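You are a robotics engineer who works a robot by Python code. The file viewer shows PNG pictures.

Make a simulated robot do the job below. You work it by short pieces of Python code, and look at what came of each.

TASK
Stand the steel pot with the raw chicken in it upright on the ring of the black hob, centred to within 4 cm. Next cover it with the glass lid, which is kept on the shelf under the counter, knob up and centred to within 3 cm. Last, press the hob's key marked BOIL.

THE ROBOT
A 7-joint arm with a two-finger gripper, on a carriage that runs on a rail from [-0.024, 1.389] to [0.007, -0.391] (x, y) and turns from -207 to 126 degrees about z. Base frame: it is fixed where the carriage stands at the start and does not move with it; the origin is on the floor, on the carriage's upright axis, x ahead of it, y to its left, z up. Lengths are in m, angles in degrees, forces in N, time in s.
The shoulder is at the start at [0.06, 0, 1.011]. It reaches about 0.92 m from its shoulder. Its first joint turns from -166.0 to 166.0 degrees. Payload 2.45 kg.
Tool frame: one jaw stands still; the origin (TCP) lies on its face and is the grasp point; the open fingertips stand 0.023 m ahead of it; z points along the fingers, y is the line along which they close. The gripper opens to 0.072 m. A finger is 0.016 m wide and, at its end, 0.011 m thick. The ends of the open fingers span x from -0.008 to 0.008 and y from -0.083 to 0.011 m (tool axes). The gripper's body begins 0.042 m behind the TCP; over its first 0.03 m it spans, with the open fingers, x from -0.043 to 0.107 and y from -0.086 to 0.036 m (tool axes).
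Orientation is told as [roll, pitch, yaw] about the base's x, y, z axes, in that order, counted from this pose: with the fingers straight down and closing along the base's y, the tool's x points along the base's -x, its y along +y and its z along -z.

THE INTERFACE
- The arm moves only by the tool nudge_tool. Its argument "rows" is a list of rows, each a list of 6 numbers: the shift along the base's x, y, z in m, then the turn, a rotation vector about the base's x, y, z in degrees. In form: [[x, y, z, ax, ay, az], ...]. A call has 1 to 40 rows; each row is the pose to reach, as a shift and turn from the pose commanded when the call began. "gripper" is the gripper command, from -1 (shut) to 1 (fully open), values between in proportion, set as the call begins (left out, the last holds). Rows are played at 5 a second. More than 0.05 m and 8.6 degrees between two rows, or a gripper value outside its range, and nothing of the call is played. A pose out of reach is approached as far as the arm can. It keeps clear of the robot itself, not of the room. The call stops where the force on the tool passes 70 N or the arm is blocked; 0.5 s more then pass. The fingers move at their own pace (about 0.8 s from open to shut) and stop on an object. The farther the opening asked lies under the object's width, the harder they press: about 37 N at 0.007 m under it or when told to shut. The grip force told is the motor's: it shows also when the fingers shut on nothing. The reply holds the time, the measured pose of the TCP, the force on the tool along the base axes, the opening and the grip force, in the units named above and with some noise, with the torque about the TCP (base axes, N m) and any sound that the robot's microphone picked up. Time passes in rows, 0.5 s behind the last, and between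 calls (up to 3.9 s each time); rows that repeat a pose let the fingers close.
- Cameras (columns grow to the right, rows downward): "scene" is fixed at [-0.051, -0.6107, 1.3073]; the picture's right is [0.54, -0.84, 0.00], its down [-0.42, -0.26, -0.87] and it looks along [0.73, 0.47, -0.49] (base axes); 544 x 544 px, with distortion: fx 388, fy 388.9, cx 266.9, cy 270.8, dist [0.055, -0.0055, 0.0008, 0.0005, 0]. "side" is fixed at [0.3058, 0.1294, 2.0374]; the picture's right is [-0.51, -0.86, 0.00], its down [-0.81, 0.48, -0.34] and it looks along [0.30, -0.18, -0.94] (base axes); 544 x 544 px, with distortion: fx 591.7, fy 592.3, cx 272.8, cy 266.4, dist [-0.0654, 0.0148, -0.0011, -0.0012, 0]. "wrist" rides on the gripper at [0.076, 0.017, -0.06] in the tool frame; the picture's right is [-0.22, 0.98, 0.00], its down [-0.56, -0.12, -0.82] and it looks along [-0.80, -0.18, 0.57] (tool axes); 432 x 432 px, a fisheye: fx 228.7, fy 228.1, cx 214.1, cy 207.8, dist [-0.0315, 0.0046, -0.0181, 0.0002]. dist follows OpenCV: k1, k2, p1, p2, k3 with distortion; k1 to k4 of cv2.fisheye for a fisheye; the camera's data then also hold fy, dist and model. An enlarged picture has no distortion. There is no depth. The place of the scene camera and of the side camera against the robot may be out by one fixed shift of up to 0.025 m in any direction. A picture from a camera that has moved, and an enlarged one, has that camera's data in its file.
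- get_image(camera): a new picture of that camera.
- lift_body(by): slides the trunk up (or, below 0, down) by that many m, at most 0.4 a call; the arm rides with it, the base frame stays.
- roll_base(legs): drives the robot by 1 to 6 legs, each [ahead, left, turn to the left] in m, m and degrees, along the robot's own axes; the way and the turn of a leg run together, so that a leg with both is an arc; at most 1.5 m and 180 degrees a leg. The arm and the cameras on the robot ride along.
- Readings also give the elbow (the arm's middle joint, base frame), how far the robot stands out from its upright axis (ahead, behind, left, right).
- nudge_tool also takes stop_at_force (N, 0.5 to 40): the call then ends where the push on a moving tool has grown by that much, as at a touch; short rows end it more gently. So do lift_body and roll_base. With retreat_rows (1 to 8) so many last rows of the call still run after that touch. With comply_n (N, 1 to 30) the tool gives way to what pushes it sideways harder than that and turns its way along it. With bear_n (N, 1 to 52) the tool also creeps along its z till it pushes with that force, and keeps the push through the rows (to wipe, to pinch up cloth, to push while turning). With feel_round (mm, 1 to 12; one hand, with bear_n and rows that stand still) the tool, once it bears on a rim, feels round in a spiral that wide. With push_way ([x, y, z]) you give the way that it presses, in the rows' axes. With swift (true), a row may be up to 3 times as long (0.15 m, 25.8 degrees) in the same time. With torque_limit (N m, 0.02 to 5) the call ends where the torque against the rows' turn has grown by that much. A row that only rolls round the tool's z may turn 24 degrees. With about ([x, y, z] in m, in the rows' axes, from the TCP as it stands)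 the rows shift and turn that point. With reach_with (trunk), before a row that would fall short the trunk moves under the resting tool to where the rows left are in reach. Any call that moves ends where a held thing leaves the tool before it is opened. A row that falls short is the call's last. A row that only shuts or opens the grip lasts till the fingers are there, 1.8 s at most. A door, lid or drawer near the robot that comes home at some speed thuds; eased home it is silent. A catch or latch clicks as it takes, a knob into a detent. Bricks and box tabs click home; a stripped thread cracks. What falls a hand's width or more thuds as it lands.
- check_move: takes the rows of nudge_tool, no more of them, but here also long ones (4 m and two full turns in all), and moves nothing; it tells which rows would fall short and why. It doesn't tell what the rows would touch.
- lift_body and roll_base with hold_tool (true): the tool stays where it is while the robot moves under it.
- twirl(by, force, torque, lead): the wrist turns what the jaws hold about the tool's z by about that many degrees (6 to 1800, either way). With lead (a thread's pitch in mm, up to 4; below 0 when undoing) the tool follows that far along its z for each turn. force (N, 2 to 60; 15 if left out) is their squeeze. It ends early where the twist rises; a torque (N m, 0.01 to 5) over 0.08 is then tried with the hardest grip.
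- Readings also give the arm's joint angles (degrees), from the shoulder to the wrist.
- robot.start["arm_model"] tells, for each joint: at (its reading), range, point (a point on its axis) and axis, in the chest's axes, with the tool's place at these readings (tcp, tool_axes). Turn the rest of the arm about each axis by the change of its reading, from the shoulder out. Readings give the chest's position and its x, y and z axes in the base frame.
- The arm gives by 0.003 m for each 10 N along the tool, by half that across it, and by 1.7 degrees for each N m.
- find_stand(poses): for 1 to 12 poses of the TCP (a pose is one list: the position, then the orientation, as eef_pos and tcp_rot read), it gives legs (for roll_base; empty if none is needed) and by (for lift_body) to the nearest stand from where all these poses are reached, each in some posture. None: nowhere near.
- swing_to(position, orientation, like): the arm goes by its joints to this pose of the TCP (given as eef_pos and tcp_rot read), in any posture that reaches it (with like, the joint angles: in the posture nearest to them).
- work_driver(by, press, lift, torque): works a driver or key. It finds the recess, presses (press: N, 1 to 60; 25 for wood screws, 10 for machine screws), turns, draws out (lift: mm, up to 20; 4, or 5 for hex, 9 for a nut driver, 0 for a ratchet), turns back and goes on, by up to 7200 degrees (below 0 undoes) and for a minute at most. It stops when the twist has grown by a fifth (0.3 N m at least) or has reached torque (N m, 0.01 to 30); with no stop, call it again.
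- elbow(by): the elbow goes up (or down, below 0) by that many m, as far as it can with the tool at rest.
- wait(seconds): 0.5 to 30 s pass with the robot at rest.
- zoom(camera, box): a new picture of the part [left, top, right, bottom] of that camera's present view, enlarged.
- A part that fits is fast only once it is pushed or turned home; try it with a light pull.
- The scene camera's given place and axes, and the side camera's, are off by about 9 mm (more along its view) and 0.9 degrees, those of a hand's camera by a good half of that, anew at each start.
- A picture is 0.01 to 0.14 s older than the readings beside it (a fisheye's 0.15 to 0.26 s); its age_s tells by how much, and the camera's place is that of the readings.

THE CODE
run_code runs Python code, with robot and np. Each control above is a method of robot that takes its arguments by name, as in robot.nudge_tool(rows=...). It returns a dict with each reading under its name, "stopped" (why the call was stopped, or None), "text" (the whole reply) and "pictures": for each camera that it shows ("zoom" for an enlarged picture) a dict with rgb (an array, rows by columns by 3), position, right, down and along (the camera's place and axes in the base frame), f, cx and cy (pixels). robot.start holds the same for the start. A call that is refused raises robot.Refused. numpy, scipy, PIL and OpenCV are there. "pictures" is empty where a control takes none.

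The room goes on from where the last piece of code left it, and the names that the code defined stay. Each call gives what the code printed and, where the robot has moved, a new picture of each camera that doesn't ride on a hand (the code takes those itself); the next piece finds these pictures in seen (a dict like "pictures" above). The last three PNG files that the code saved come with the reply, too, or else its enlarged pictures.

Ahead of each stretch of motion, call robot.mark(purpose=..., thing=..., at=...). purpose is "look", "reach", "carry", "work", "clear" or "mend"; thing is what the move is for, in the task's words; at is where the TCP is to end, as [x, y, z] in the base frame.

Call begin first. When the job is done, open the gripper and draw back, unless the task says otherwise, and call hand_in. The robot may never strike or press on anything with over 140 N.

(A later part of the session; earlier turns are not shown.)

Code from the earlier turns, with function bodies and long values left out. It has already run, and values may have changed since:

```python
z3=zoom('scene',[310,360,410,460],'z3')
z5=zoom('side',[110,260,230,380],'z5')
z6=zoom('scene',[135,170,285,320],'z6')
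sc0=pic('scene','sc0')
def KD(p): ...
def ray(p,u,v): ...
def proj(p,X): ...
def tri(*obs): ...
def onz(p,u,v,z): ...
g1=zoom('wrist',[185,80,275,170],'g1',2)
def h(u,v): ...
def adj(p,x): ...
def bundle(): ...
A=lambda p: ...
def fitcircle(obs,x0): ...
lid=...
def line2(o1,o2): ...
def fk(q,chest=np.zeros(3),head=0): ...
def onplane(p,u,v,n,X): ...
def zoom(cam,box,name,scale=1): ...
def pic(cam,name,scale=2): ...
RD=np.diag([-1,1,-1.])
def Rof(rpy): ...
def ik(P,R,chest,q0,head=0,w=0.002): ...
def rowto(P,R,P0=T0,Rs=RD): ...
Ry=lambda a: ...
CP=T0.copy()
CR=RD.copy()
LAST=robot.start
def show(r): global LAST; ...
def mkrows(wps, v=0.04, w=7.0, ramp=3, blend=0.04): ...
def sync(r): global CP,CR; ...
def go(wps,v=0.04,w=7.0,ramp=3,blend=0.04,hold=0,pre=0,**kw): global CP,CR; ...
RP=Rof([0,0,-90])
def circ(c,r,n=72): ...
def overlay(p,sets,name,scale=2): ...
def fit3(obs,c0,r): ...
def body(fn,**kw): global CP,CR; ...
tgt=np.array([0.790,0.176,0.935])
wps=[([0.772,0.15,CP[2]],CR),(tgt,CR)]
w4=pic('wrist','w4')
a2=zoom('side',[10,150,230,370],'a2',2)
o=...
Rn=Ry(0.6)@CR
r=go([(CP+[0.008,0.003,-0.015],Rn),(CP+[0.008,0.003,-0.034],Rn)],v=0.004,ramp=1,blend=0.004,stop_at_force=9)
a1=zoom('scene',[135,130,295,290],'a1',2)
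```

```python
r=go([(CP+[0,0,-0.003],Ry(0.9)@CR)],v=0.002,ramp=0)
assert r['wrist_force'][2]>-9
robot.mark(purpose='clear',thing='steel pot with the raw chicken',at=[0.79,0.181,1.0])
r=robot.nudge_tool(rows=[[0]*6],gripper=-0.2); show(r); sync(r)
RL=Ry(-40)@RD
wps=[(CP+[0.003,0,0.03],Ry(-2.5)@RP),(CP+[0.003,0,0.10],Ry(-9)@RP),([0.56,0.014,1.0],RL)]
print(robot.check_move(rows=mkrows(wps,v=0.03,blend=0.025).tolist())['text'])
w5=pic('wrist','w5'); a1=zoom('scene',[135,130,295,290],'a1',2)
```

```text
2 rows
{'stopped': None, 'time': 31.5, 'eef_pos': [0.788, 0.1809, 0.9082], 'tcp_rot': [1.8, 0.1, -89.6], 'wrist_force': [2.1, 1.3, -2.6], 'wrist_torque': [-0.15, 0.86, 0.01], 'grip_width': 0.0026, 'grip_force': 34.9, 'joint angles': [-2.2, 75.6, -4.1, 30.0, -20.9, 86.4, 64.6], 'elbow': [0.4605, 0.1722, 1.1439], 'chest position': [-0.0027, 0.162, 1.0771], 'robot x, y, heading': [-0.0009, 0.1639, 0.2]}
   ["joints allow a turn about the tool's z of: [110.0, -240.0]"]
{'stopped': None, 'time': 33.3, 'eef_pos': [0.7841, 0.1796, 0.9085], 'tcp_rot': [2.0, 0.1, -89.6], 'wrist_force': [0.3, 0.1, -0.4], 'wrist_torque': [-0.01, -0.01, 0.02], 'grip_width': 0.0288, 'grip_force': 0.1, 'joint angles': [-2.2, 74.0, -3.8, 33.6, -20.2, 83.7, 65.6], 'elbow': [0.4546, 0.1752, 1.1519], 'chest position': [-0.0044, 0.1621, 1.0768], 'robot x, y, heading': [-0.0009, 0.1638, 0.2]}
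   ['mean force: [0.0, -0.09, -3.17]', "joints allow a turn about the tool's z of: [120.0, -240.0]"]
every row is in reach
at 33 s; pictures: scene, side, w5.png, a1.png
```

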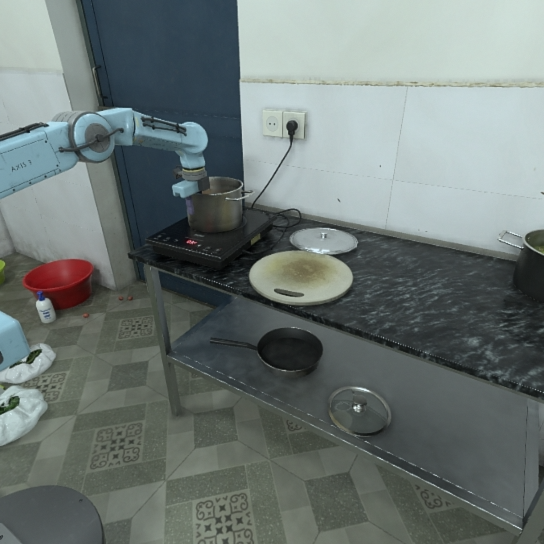

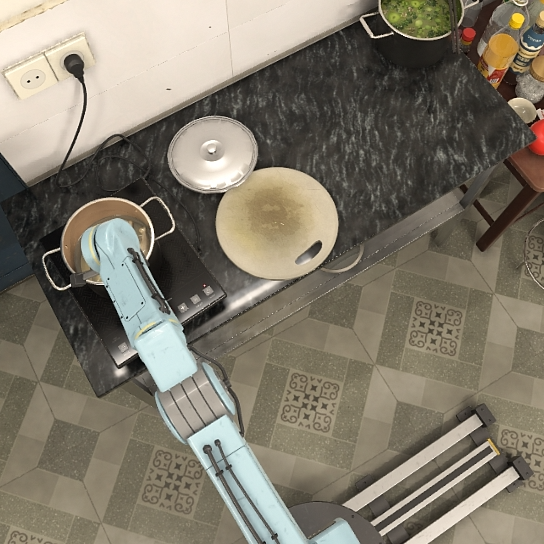

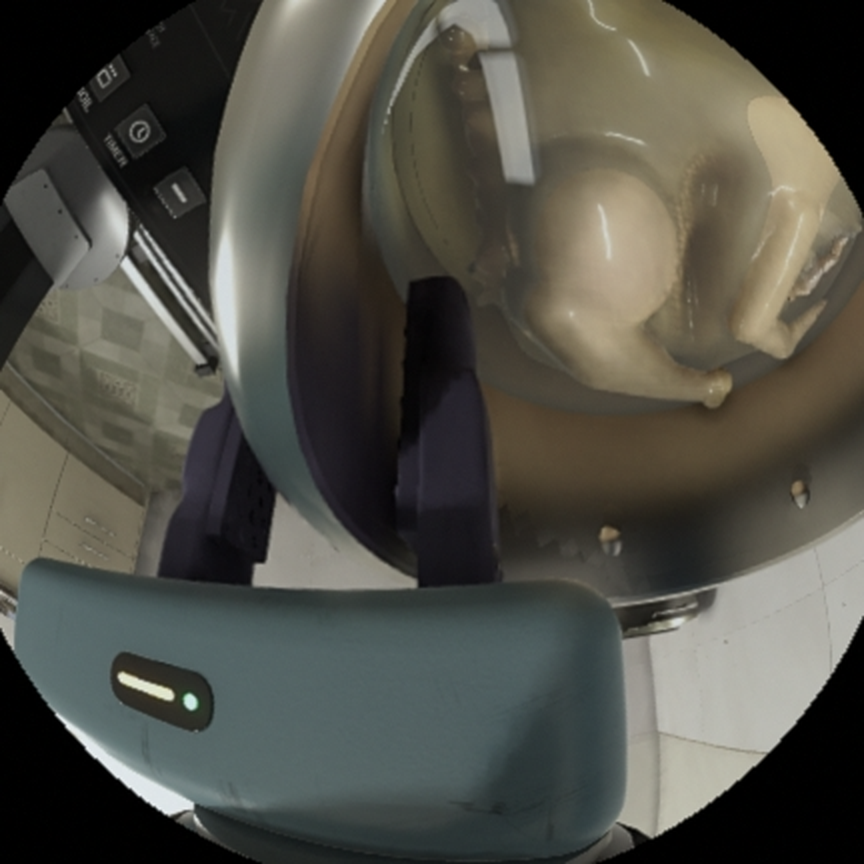

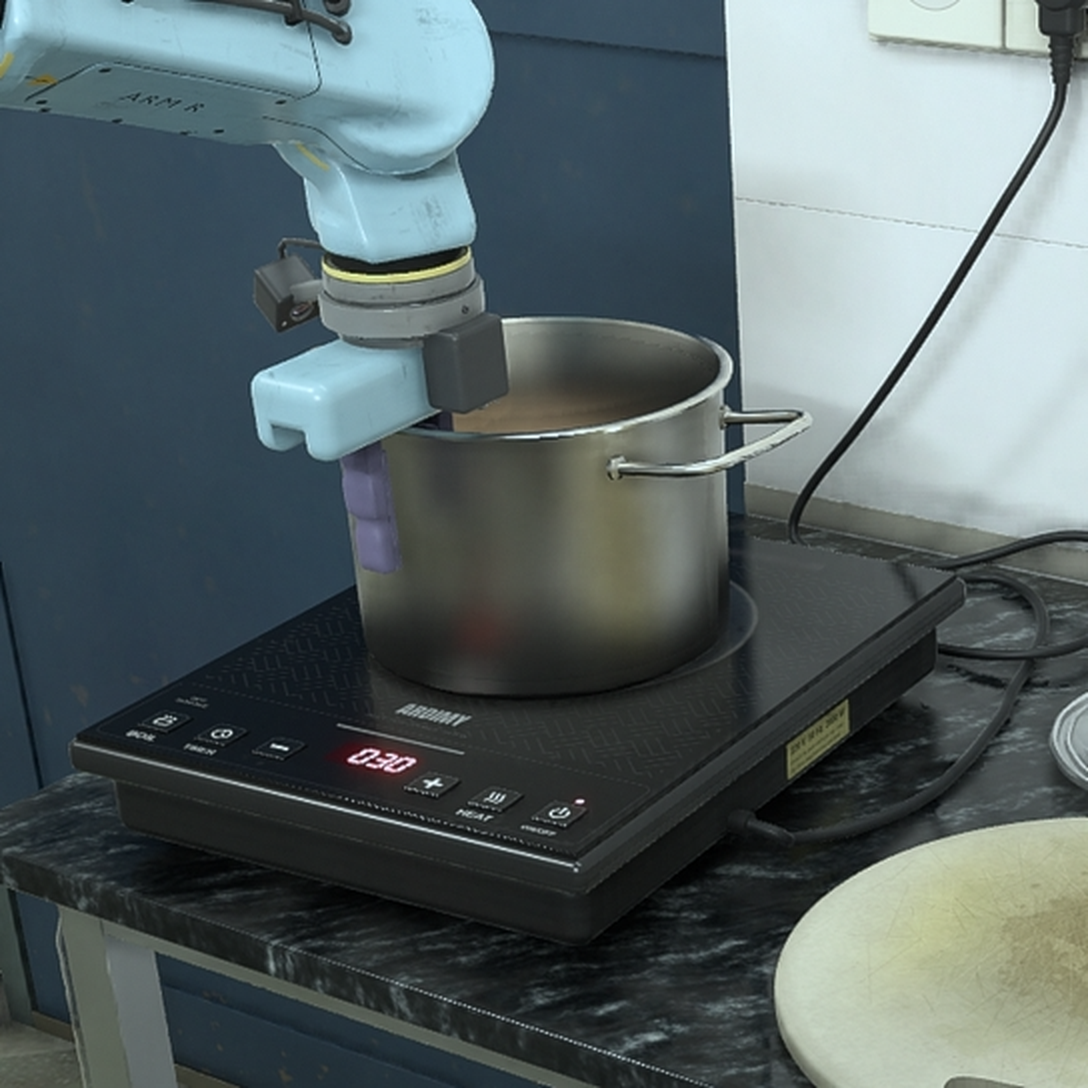

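```python
robot.mark(purpose='clear',thing='steel pot with the raw chicken',at=[0.56,0.014,1.0])
r=go(wps,v=0.03,blend=0.025,gripper=1)
a1=zoom('scene',[135,130,295,290],'a1',2); a2=zoom('side',[10,150,230,370],'a2',2)
```

```text
20 rows
{'stopped': None, 'time': 37.8, 'eef_pos': [0.5666, 0.0118, 0.9999], 'tcp_rot': [-0.7, -39.8, -0.1], 'wrist_force': [0.1, -0.4, 0.4], 'wrist_torque': [0.01, -0.04, -0.01], 'grip_width': 0.0714, 'grip_force': 0.1, 'joint angles': [23.3, 30.2, 3.5, 122.7, -40.3, -17.5, 31.3], 'elbow': [0.2777, 0.071, 1.4092], 'chest position': [-0.0043, 0.1621, 1.077], 'robot x, y, heading': [-0.0009, 0.1639, 0.2]}
   ["joints allow a turn about the tool's z of: [260.0, -360.0]"]
at 38 s; pictures: scene, side, a1.png, a2.png
```

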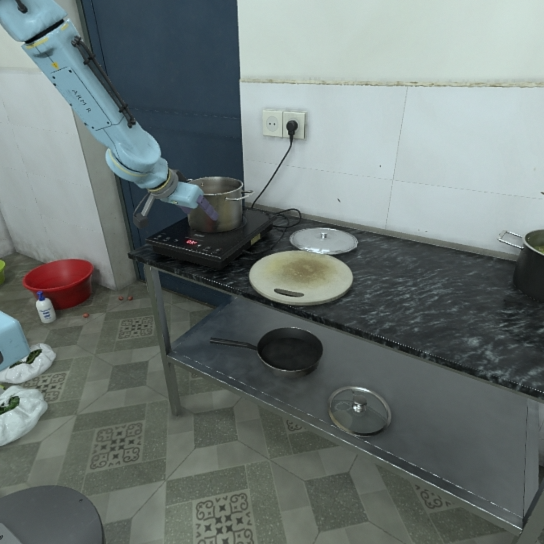

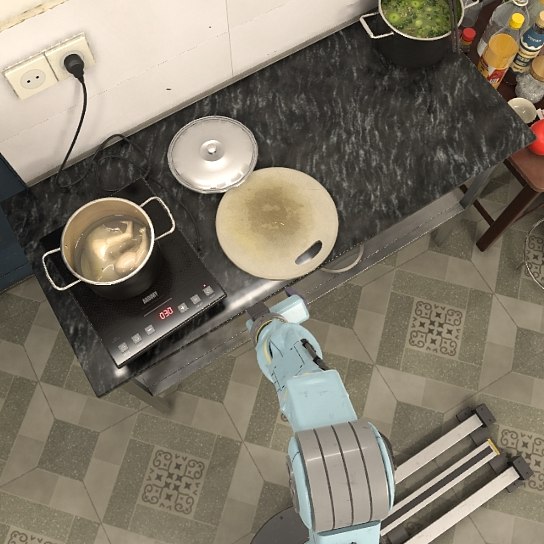

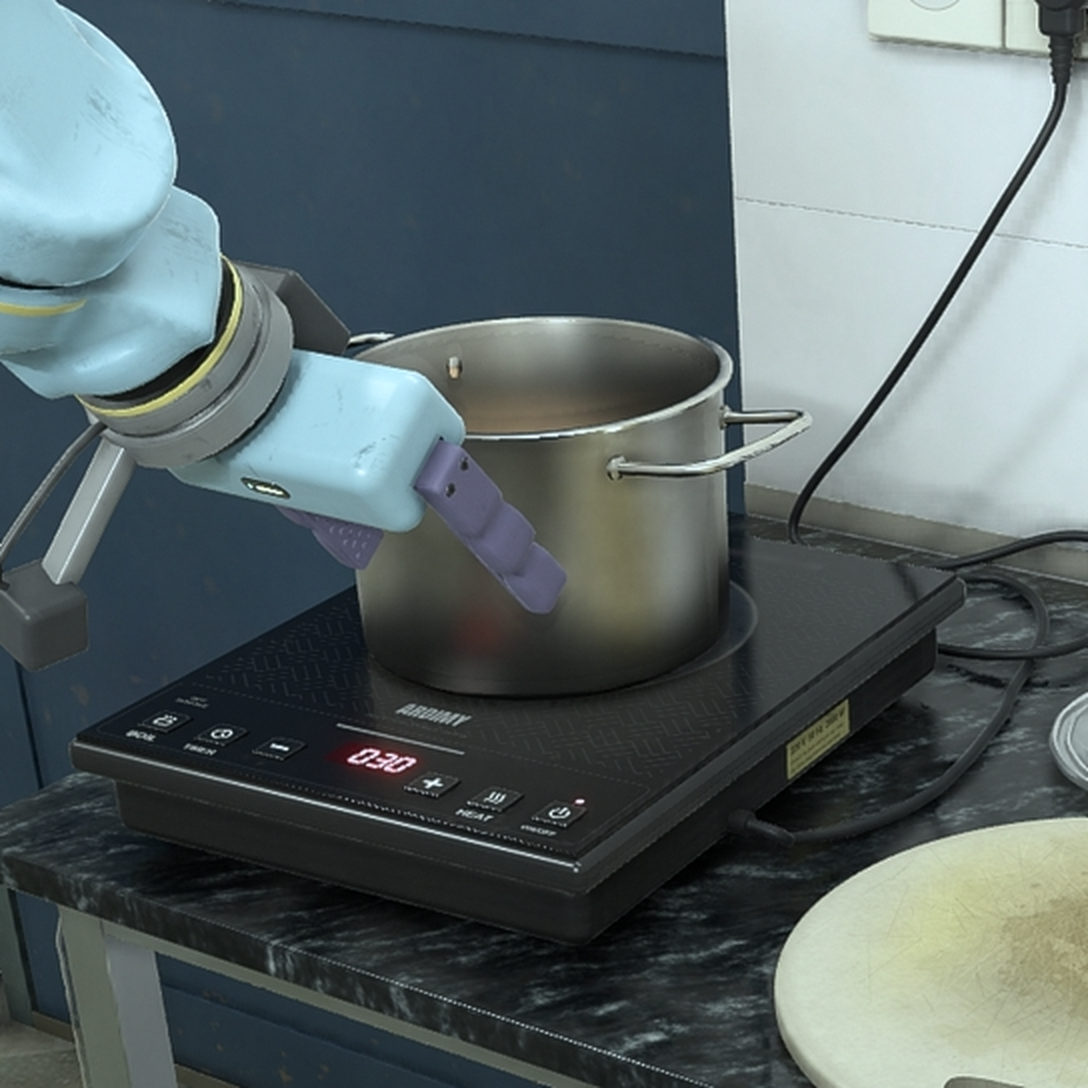

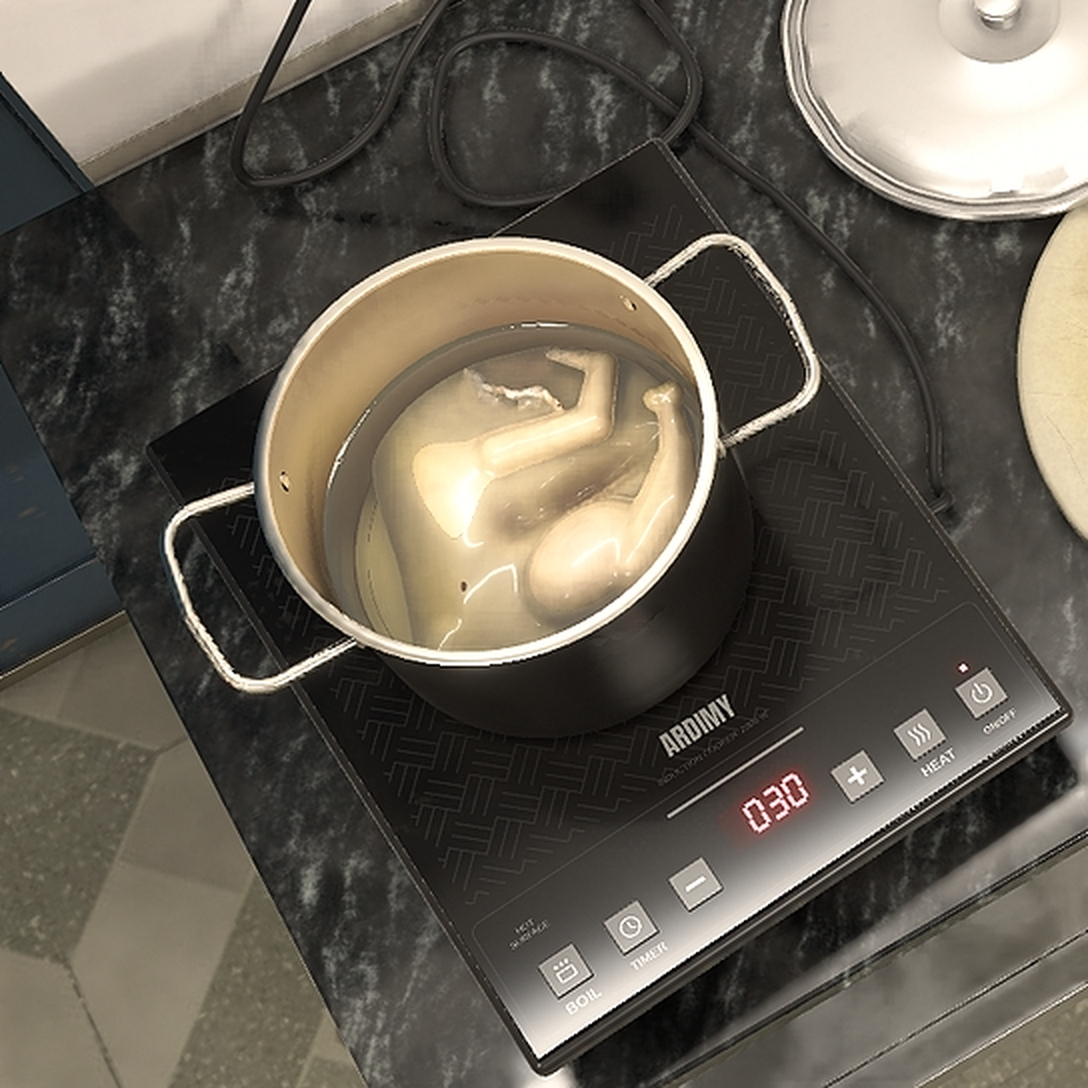

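```python
o=[(a2,*h(*q)) for q in [(253,465),(505,236),(720,432),(340,295),(650,285),(660,577),(300,594),(465,666)]]+[(a1,*h(*q)) for q in [(733,368),(565,316),(505,440),(680,331),(680,412),(420,331)]]
print(fit3(o,[.87,.18,.95],.0955))
POT=fit3(o,[.87,.18,.95],.0955)[0]
print('off ring centre',np.linalg.norm(POT[:2]-[0.884,0.1833]))
robot.mark(purpose='reach',thing='glass lid',at=[0.800,-0.362,0.384])
r=body(robot.roll_base,legs=[[0.005,-0.365,0]]); assert r['stopped'] is None and r['eef_pos'][0]<0.59
r=body(robot.lift_body,by=-0.4); assert r['stopped'] is None
w6=zoom('wrist',[130,10,330,210],'w6',2)
r=body(robot.lift_body,by=-0.14); assert r['stopped'] is None
sync(r)
w7=pic('wrist','w7'); w7z=zoom('wrist',[110,60,290,240],'w7z',2)
```

```text
(array([0.8673, 0.1849, 0.9429]), array([-0.0837, -0.1228]), array([-0.    ,  0.0005,  0.0006,  0.0009,  0.0003, -0.0001, -0.0006,  0.0002, -0.0007,  0.0007,  0.0001, -0.0013, -0.0005, -0.0003]))
off ring centre 0.016757165479493116
{'stopped': None, 'time': 40.4, 'eef_pos': [0.5713, -0.3429, 0.9977], 'tcp_rot': [-0.7, -39.7, -0.1], 'wrist_force': [-0.3, 0.4, 0.6], 'wrist_torque': [0.0, 0.0, -0.01], 'grip_width': 0.0714, 'grip_force': 0.0, 'joint angles': [23.3, 30.3, 3.5, 122.7, -40.4, -17.4, 31.4], 'elbow': [0.2841, -0.2841, 1.4077], 'chest position': [0.0042, -0.1918, 1.0771], 'robot x, y, heading': [0.003, -0.193, 0.4]}
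{'stopped': None, 'time': 45.8, 'eef_pos': [0.5725, -0.3432, 0.5989], 'tcp_rot': [-0.7, -39.7, -0.2], 'wrist_force': [0.3, 0.3, 0.0], 'wrist_torque': [0.04, -0.01, -0.01], 'grip_width': 0.0714, 'grip_force': 0.1, 'joint angles': [23.4, 30.2, 3.6, 122.6, -40.5, -17.3, 31.5], 'elbow': [0.2806, -0.2826, 1.0085], 'chest position': [0.0044, -0.1928, 0.6782], 'robot x, y, heading': [0.003, -0.1935, 0.4]}
{'stopped': None, 'time': 48.0, 'eef_pos': [0.5722, -0.3421, 0.4584], 'tcp_rot': [-0.7, -39.7, -0.2], 'wrist_force': [-0.1, -0.5, 0.4], 'wrist_torque': [0.02, 0.04, 0.0], 'grip_width': 0.0714, 'grip_force': 0.1, 'joint angles': [23.5, 30.1, 3.8, 122.6, -40.6, -17.1, 31.5], 'elbow': [0.28, -0.2851, 0.8719], 'chest position': [0.0039, -0.191, 0.5367], 'robot x, y, heading': [0.003, -0.1935, 0.4]}
at 48 s; pictures: scene, side, w6.png, w7.png, w7z.png
```

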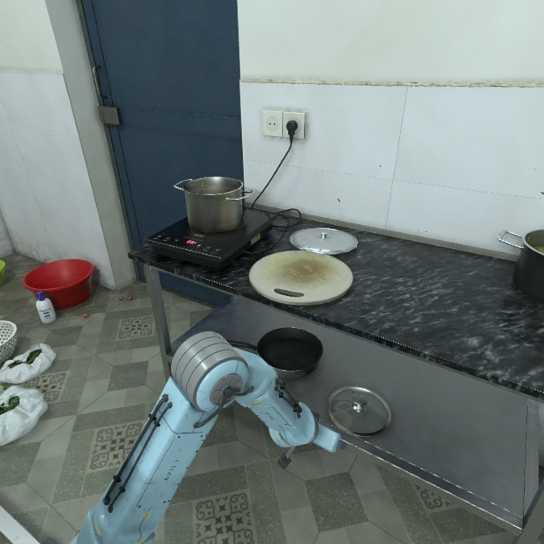

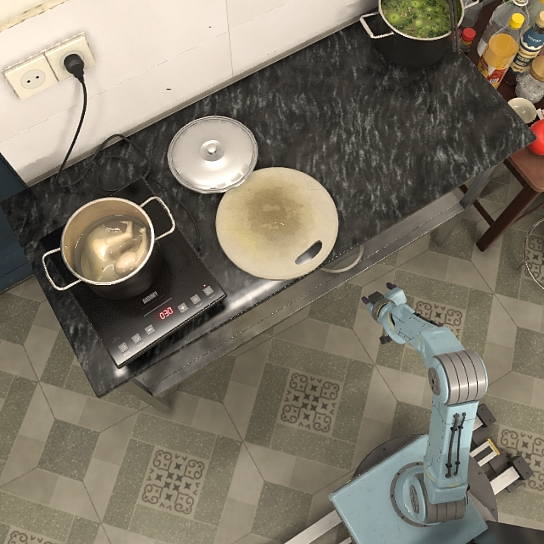

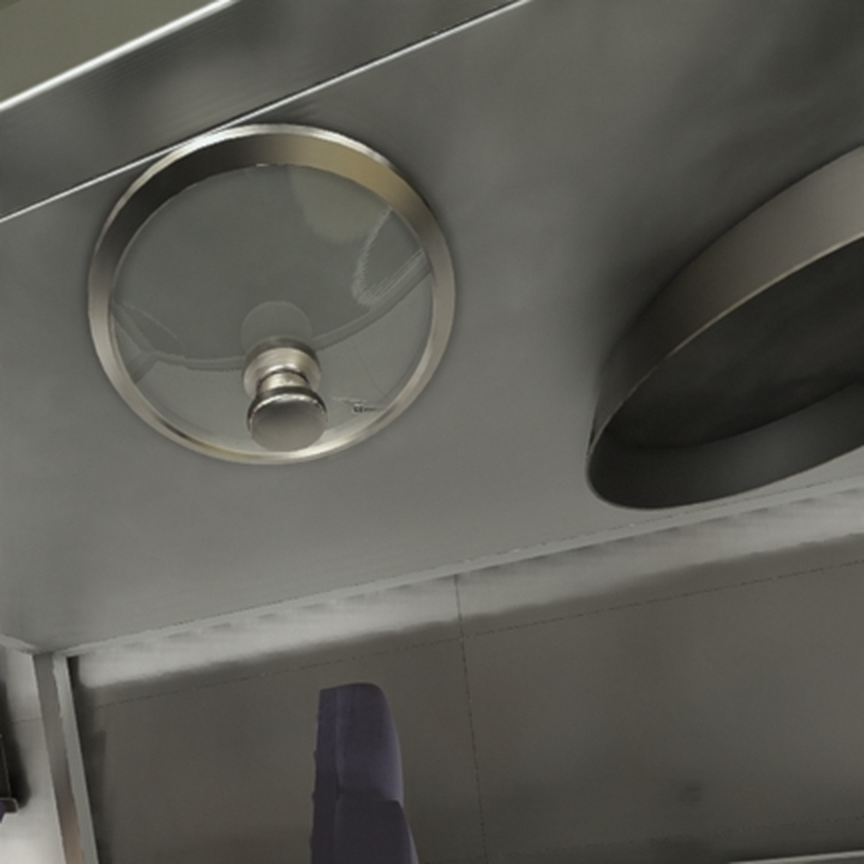

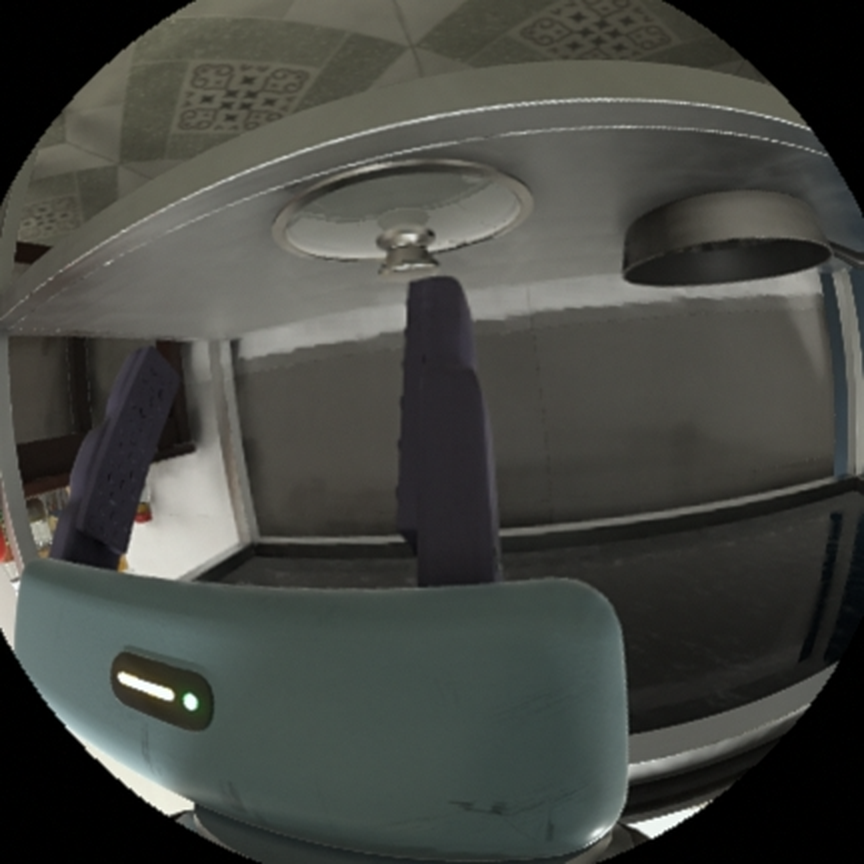

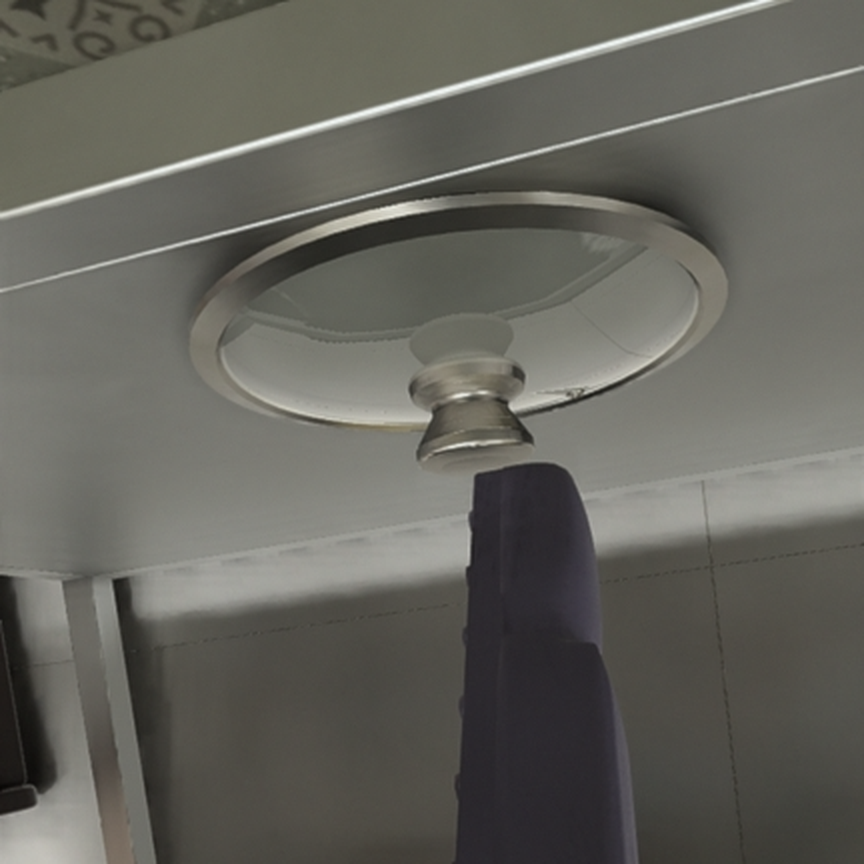

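```python
print('knob top',tri((A(z3),271,218),(A(g1),*h(423,489)),(A(w6),*h(288,425)),(A(w7z),*h(477,457))))
print('knob top wrist only',tri((A(g1),*h(423,489)),(A(w6),*h(288,425)),(A(w7z),*h(477,457))))
print('vent',tri((A(z3),237,180),(A(g1),*h(498,515)),(A(w6),*h(358,409)),(A(w7z),*h(577,394))))
lo=[(w6,*h(*q)) for q in [(88,305),(275,123),(455,290),(268,465)]]+[(w7z,*h(*q)) for q in [(190,345),(510,191),(728,285),(370,432)]]
print('lid rim',fitcircle(lo+lid,[.8,-.38,.34,.095]))
for n,q in dict(edgeL=(416,457),edgeR=(534,440),neckL=(432,413),neckR=(508,403),baseL=(408,388),baseR=(525,372)).items():
    print(n,onplane(A(w7z),*h(*q),[1,-.18,0],[0.806,-.386,0]))
q=np.array(LAST['joint angles'])
for P in ([0.65,-.35,.445],[0.72,-.35,.43],[0.76,-.35,.42],[0.80,-.36,.384]):
    q,e,el=ik(np.array(P),RL,LAST['chest position'],q); print(q,el)
print(fk(q,LAST['chest position'])[2])
wps=[([0.755,-0.351,0.425],RL)]
print(robot.check_move(rows=mkrows(wps+[([0.80,-.36,.384],RL)],v=0.03).tolist())['text'])
```

```text
knob top (array([ 0.8095, -0.3855,  0.3763]), [0.0017, 0.0003, 0.0009, 0.0014])
knob top wrist only (array([ 0.8103, -0.3862,  0.3753]), [0.0005, 0.0009, 0.0005])
vent (array([ 0.8551, -0.3495,  0.3461]), [0.0008, 0.001, 0.0009, 0.0009])
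lid rim (array([ 0.809 , -0.3858,  0.336 ,  0.0973]), array([-0.0007,  0.0007, -0.0011,  0.0032, -0.0007,  0.0056, -0.0013,  0.0016, -0.0012,  0.0004, -0.0022, -0.0008, -0.0004, -0.    , -0.0018,  0.0004, -0.0015,
        0.0002, -0.0007, -0.0004,  0.0008]))
edgeL [ 0.8021 -0.4077  0.373 ]
edgeR [ 0.81   -0.364   0.3724]
neckL [ 0.8035 -0.3998  0.3579]
neckR [ 0.8086 -0.3718  0.3579]
baseL [ 0.8022 -0.4073  0.3478]
baseR [ 0.8099 -0.3642  0.3476]
[ 29.1098  39.2284  14.4203 107.4996 -47.4216  -6.4795  31.0187] [ 0.3179 -0.3215  0.8277]
[ 30.7476  48.5825  22.4729  92.5017 -49.9092   4.9068  25.0259] [ 0.3531 -0.3459  0.7787]
[ 30.7815  54.6476  26.7703  82.6571 -50.7431  11.8324  19.6261] [ 0.3742 -0.3557  0.7437]
[ 30.2461  63.7601  30.083   70.4835 -51.4941  17.1     12.9313] [ 0.4008 -0.3651  0.6864]
[[ 0.0639 -0.191   0.3683]
 [ 0.0639 -0.191   0.5367]
 [ 0.1583 -0.246   0.5906]
 [ 0.4008 -0.3651  0.6864]
 [ 0.505  -0.3767  0.6518]
 [ 0.6832 -0.36    0.5231]
 [ 0.7282 -0.36    0.4694]]
every row is in reach
at 48 s; pictures: scene, side
```

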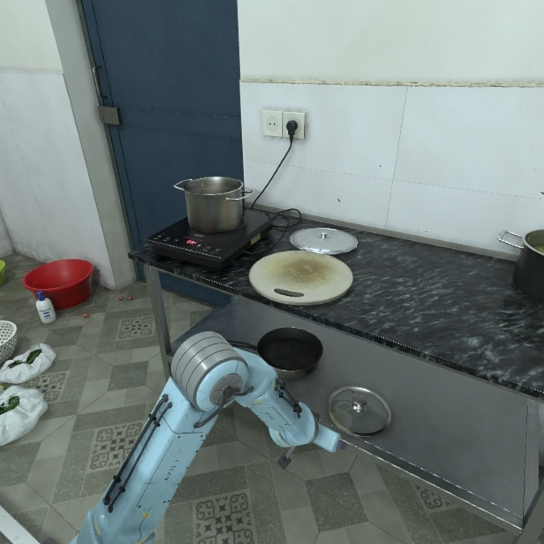

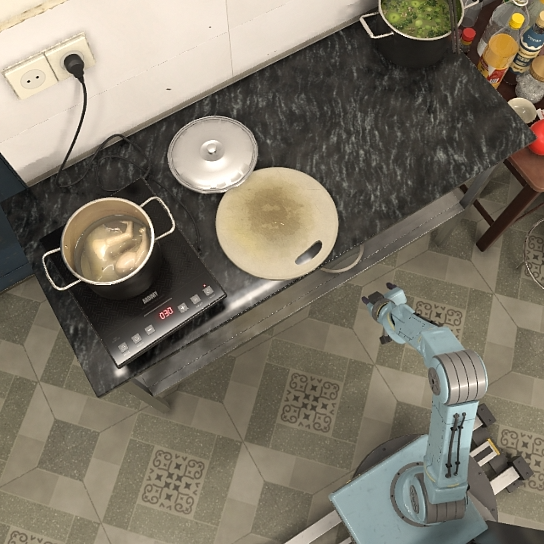

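```python
pts=fk([-2.2, 74.0, -3.8, 33.6, -20.2, 83.7, 65.6],[-0.0044, 0.1621, 1.0768])[2]
W=pts[5]; ax=(pts[5]-pts[4])/np.linalg.norm(pts[5]-pts[4]); up=np.cross(ax,[0,1,0])
for q in [(207,132),(203,118),(191,112),(180,114),(140,106),(128,99),(105,101)]:
    X=onplane(A(sc0),q[0],q[1]+9,[0,1,0],W); print(q,round((X-W)@ax,3),round((X-W)@up,3))
for q in [(700,700),(800,685)]: print('apron lower',onplane(A(w7),*h(*q),[1,0,0],[0.71,0,0]))
for q in [(700,765),(770,745)]: print('apron front',onplane(A(w7),*h(*q),[1,0,0],[0.683,0,0]))
RL=Ry(-36)@RD
q=np.array(LAST['joint angles'])
for P in ([0.65,-.35,.44],[0.72,-.35,.423],[0.765,-.351,.412],[0.805,-.362,.377],[0.80,-.362,.40]):
    q,e,el=ik(np.array(P),RL,LAST['chest position'],q); pts=fk(q,LAST['chest position'])[2]
    seg=np.array([pts[4]+(pts[5]-pts[4])*t for t in np.linspace(-.5,1,30)])
    print(P,q,[np.hypot(seg[:,0]-a,seg[:,2]-b).min().round(3) for a,b in [(0.655,0.726),(0.686,0.688)]])
```

```text
(207, 132) 0.072 0.012
(203, 118) 0.048 0.047
(191, 112) -0.003 0.054
(180, 114) -0.044 0.041
(140, 106) -0.177 0.035
(128, 99) -0.211 0.043
(105, 101) -0.271 0.026
apron lower [ 0.71   -0.212   0.6773]
apron lower [ 0.71   -0.1114  0.7053]
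apron front [ 0.683  -0.207   0.7265]
apron front [ 0.683  -0.139   0.7406]
[0.65, -0.35, 0.44] [ 12.754   39.2359  -7.8501 105.4054 -87.2945 -17.359   83.5516] [np.float64(0.17), np.float64(0.175)]
[0.72, -0.35, 0.423] [  5.5858  48.5888 -16.8093  90.1114 -99.36   -24.0463 106.3132] [np.float64(0.132), np.float64(0.132)]
[0.765, -0.351, 0.412] [   3.0235   55.3805  -21.6473   78.5177 -104.4171  -29.3584  119.52  ] [np.float64(0.118), np.float64(0.112)]
[0.805, -0.362, 0.377] [   3.798    64.4096  -23.9367   65.4267 -106.6428  -33.2233  128.1849] [np.float64(0.13), np.float64(0.12)]
[0.8, -0.362, 0.4] [   3.2549   61.8212  -24.7966   67.1193 -107.3876  -34.5188  129.4063] [np.float64(0.118), np.float64(0.107)]
at 48 s; pictures: none, as the robot has not moved
```

```python
robot.mark(purpose='reach',thing='glass lid',at=[0.805,-0.362,0.377])
wps=[([0.772,-0.352,0.410],RL)]
print(robot.check_move(rows=mkrows(wps+[([0.805,-.362,.377],RL)],v=0.025).tolist())['text'])
r=go(wps,v=0.025)
w8=pic('wrist','w8'); w8z=zoom('wrist',[120,80,280,240],'w8z',2); a1=zoom('scene',[260,320,420,480],'a1',2)
```

```text
every row is in reach
12 rows
{'stopped': None, 'time': 50.9, 'eef_pos': [0.7725, -0.3525, 0.4071], 'tcp_rot': [-0.2, -36.1, -0.1], 'wrist_force': [0.4, 0.1, -0.2], 'wrist_torque': [0.0, -0.01, -0.02], 'grip_width': 0.0714, 'grip_force': 0.1, 'joint angles': [31.8, 58.9, 31.7, 76.5, -53.3, 21.6, 13.9], 'elbow': [0.3844, -0.3654, 0.7183], 'chest position': [0.0039, -0.191, 0.5367], 'robot x, y, heading': [0.003, -0.1935, 0.4]}
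   ["joints allow a turn about the tool's z of: [250.0, -190.0]"]
at 51 s; pictures: scene, side, w8.png, w8z.png, a1.png
```

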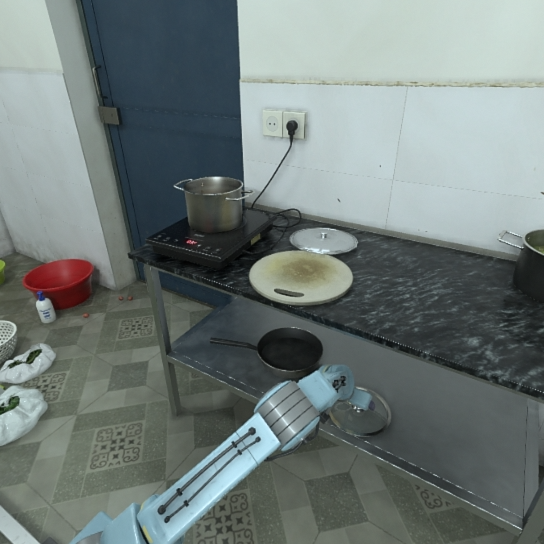

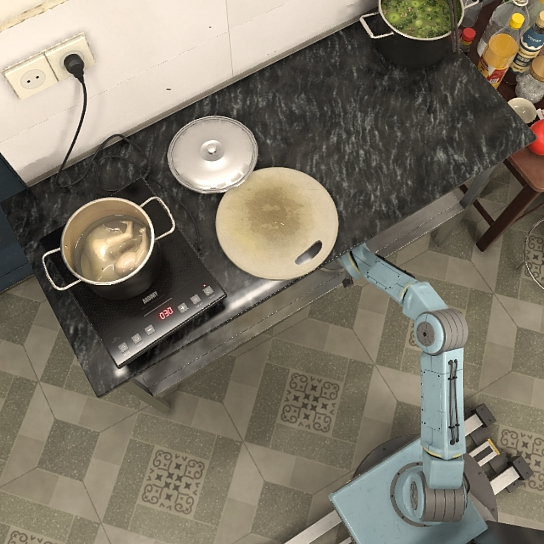

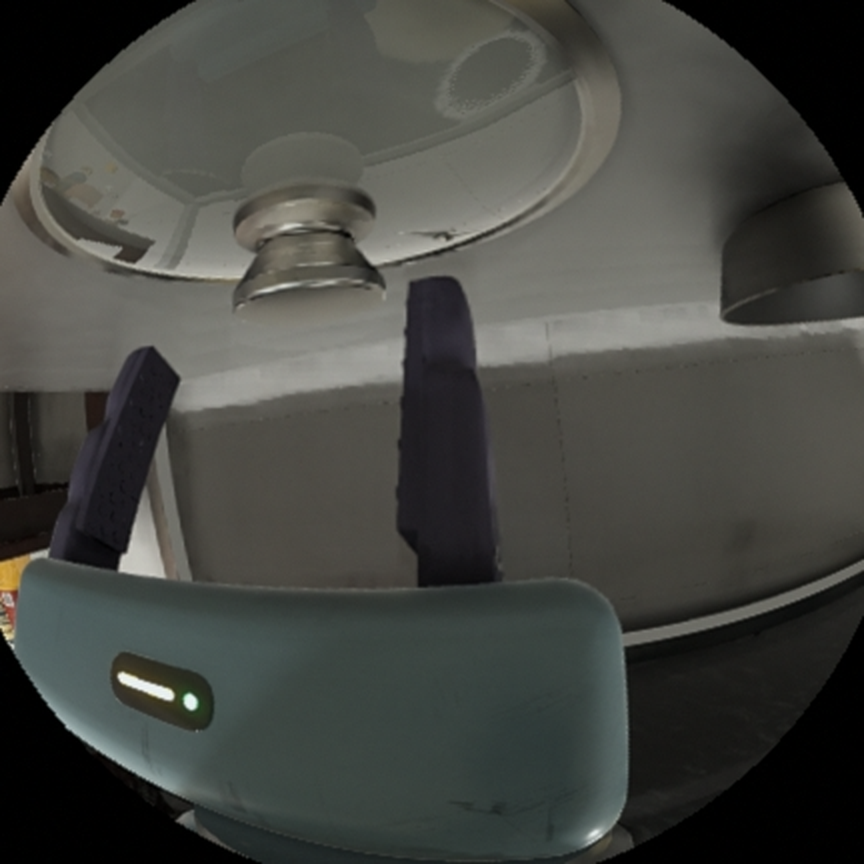

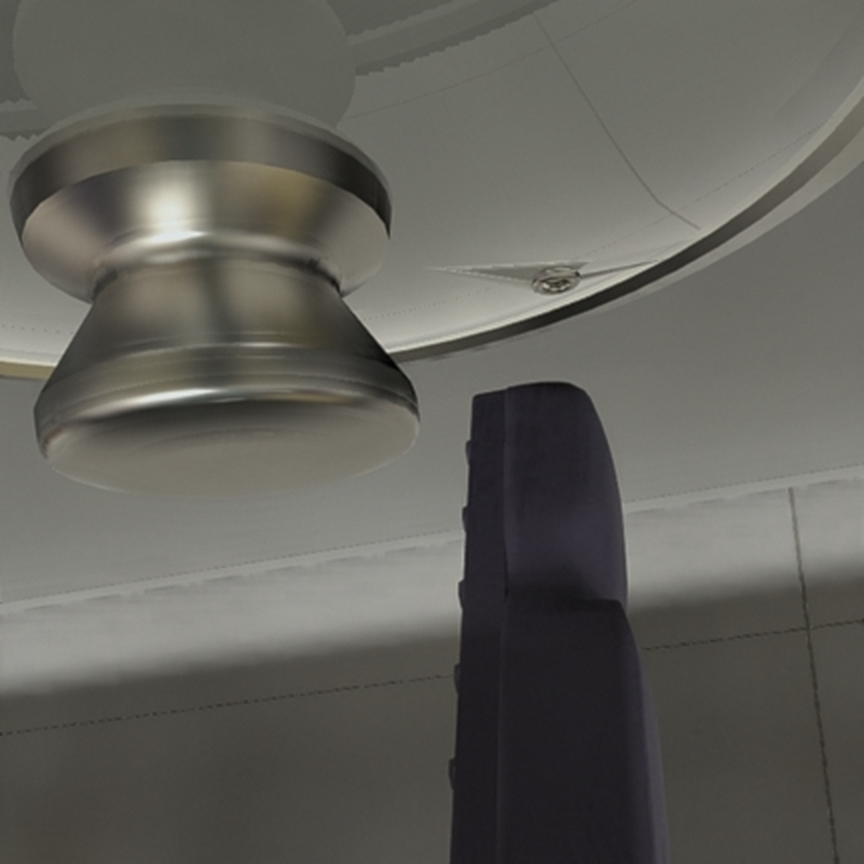

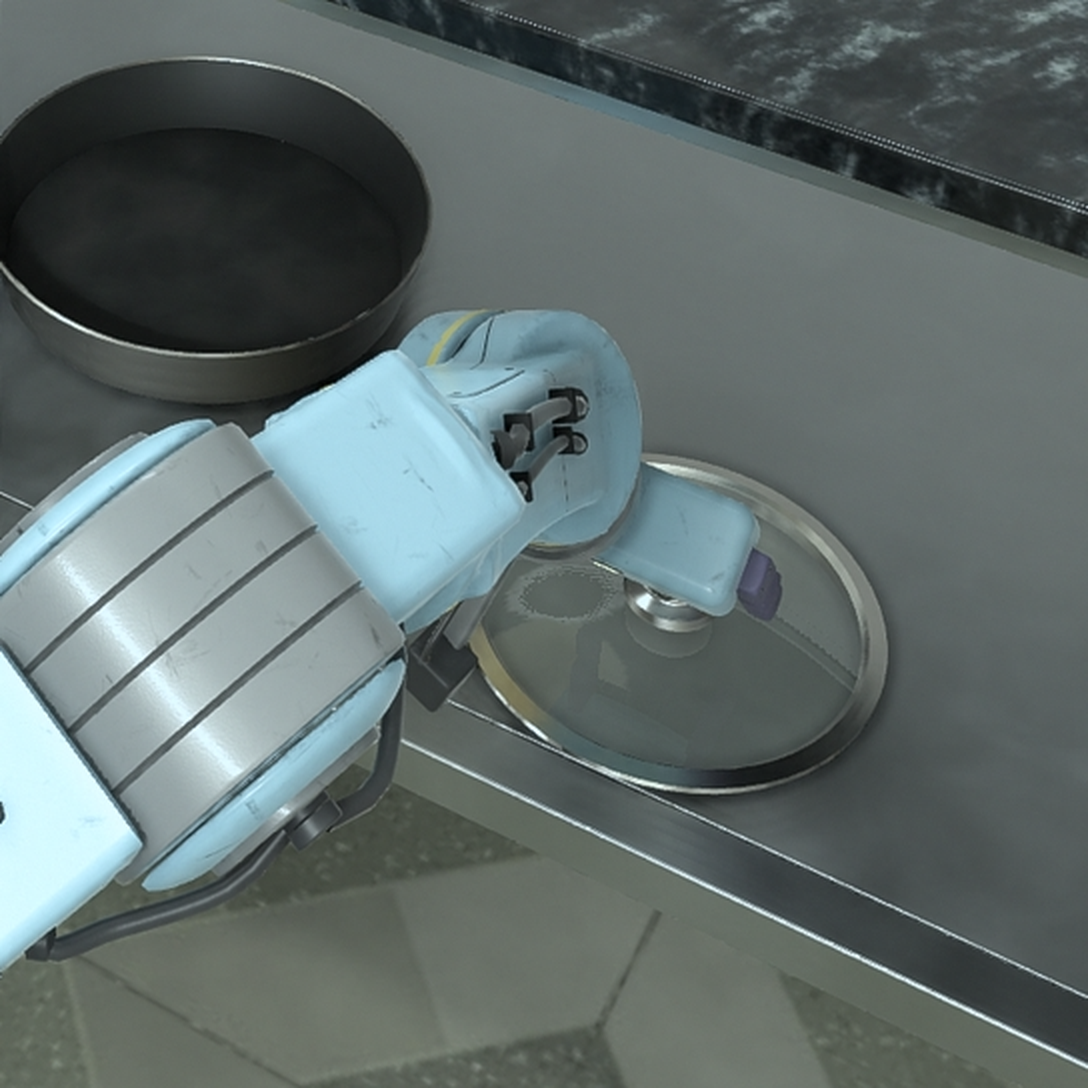

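```python
print('vent',tri((A(g1),*h(498,515)),(A(w6),*h(358,409)),(A(w7z),*h(577,394)),(A(w8z),*h(556,281))))
print('knob',tri((A(g1),*h(423,485)),(A(w6),*h(287,418)),(A(w7z),*h(475,448)),(A(w8z),*h(227,415))))
o1,d1=ray(A(w8z),*h(34,425)); o2,d2=ray(A(w8z),*h(420,410))
ang=np.arccos(d1@d2); dm=(d1+d2)/np.linalg.norm(d1+d2)
for rad in (.022,.0225,.023): print(rad,o1+dm*rad/np.sin(ang/2))
for p,a,b in [(w7z,(416,457),(534,440)),(w6,(247,420),(327,415))]:
    o1,d1=ray(A(p),*h(*a)); o2,d2=ray(A(p),*h(*b)); print('radius',np.sin(np.arccos(d1@d2)/2)*np.linalg.norm(o1-[.809,-.386,.372]))
print(np.array(w8z['position'])-(np.array(LAST['eef_pos'])+Rof(LAST['tcp_rot'])@[0.076,0.017,-0.06]))
```

```text
vent (array([ 0.8556, -0.3503,  0.3453]), [0.0005, 0.0013, 0.0011, 0.0017])
knob (array([ 0.8088, -0.3868,  0.3724]), [0.0014, 0.0012, 0.0007, 0.0026])
0.022 [ 0.8059 -0.3873  0.3728]
0.0225 [ 0.8085 -0.3885  0.372 ]
0.023 [ 0.8111 -0.3896  0.3711]
radius 0.022359186788822538
radius 0.022330468336664213
[ 0.001  -0.001  -0.0008]
at 51 s; pictures: none, as the robot has not moved
```

```python
sync(LAST)
robot.mark(purpose='reach',thing='glass lid',at=[0.805,-0.3645,0.3765])
r=go([([0.796,-0.357,0.386],RL),([0.8048,-0.3642,0.3765],RL)],v=0.013,ramp=1,blend=0.01)
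assert r['stopped'] is None and np.linalg.norm(r['wrist_force'])<6
r=robot.nudge_tool(rows=[[0]*6],gripper=-1); show(r)
w9=pic('wrist','w9'); a1=zoom('scene',[260,320,420,480],'a1',2)
```

```text
5 rows
{'stopped': None, 'time': 52.4, 'eef_pos': [0.8037, -0.3636, 0.3787], 'tcp_rot': [0.0, -36.0, 0.4], 'wrist_force': [-1.2, -1.2, -0.1], 'wrist_torque': [-0.02, 0.0, 0.04], 'grip_width': 0.0714, 'grip_force': 0.1, 'joint angles': [31.0, 66.4, 34.3, 65.9, -53.1, 26.1, 6.5], 'elbow': [0.4058, -0.3714, 0.6698], 'chest position': [0.0039, -0.191, 0.5367], 'robot x, y, heading': [0.003, -0.1935, 0.4]}
   ["joints allow a turn about the tool's z of: [250.0, -180.0]"]
{'stopped': None, 'time': 53.5, 'eef_pos': [0.8039, -0.364, 0.3788], 'tcp_rot': [0.0, -36.0, 0.4], 'wrist_force': [-0.2, 0.2, 0.2], 'wrist_torque': [-0.06, 0.01, -0.05], 'grip_width': 0.0421, 'grip_force': 36.2, 'joint angles': [31.0, 66.4, 34.3, 65.9, -53.0, 26.1, 6.4], 'elbow': [0.4058, -0.3714, 0.6698], 'chest position': [0.0039, -0.1909, 0.5367], 'robot x, y, heading': [0.003, -0.1935, 0.4]}
   ['mean force: [-0.34, 0.12, 0.24]', "joints allow a turn about the tool's z of: [250.0, -180.0]"]
at 54 s; pictures: scene, side, w9.png, a1.png
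```

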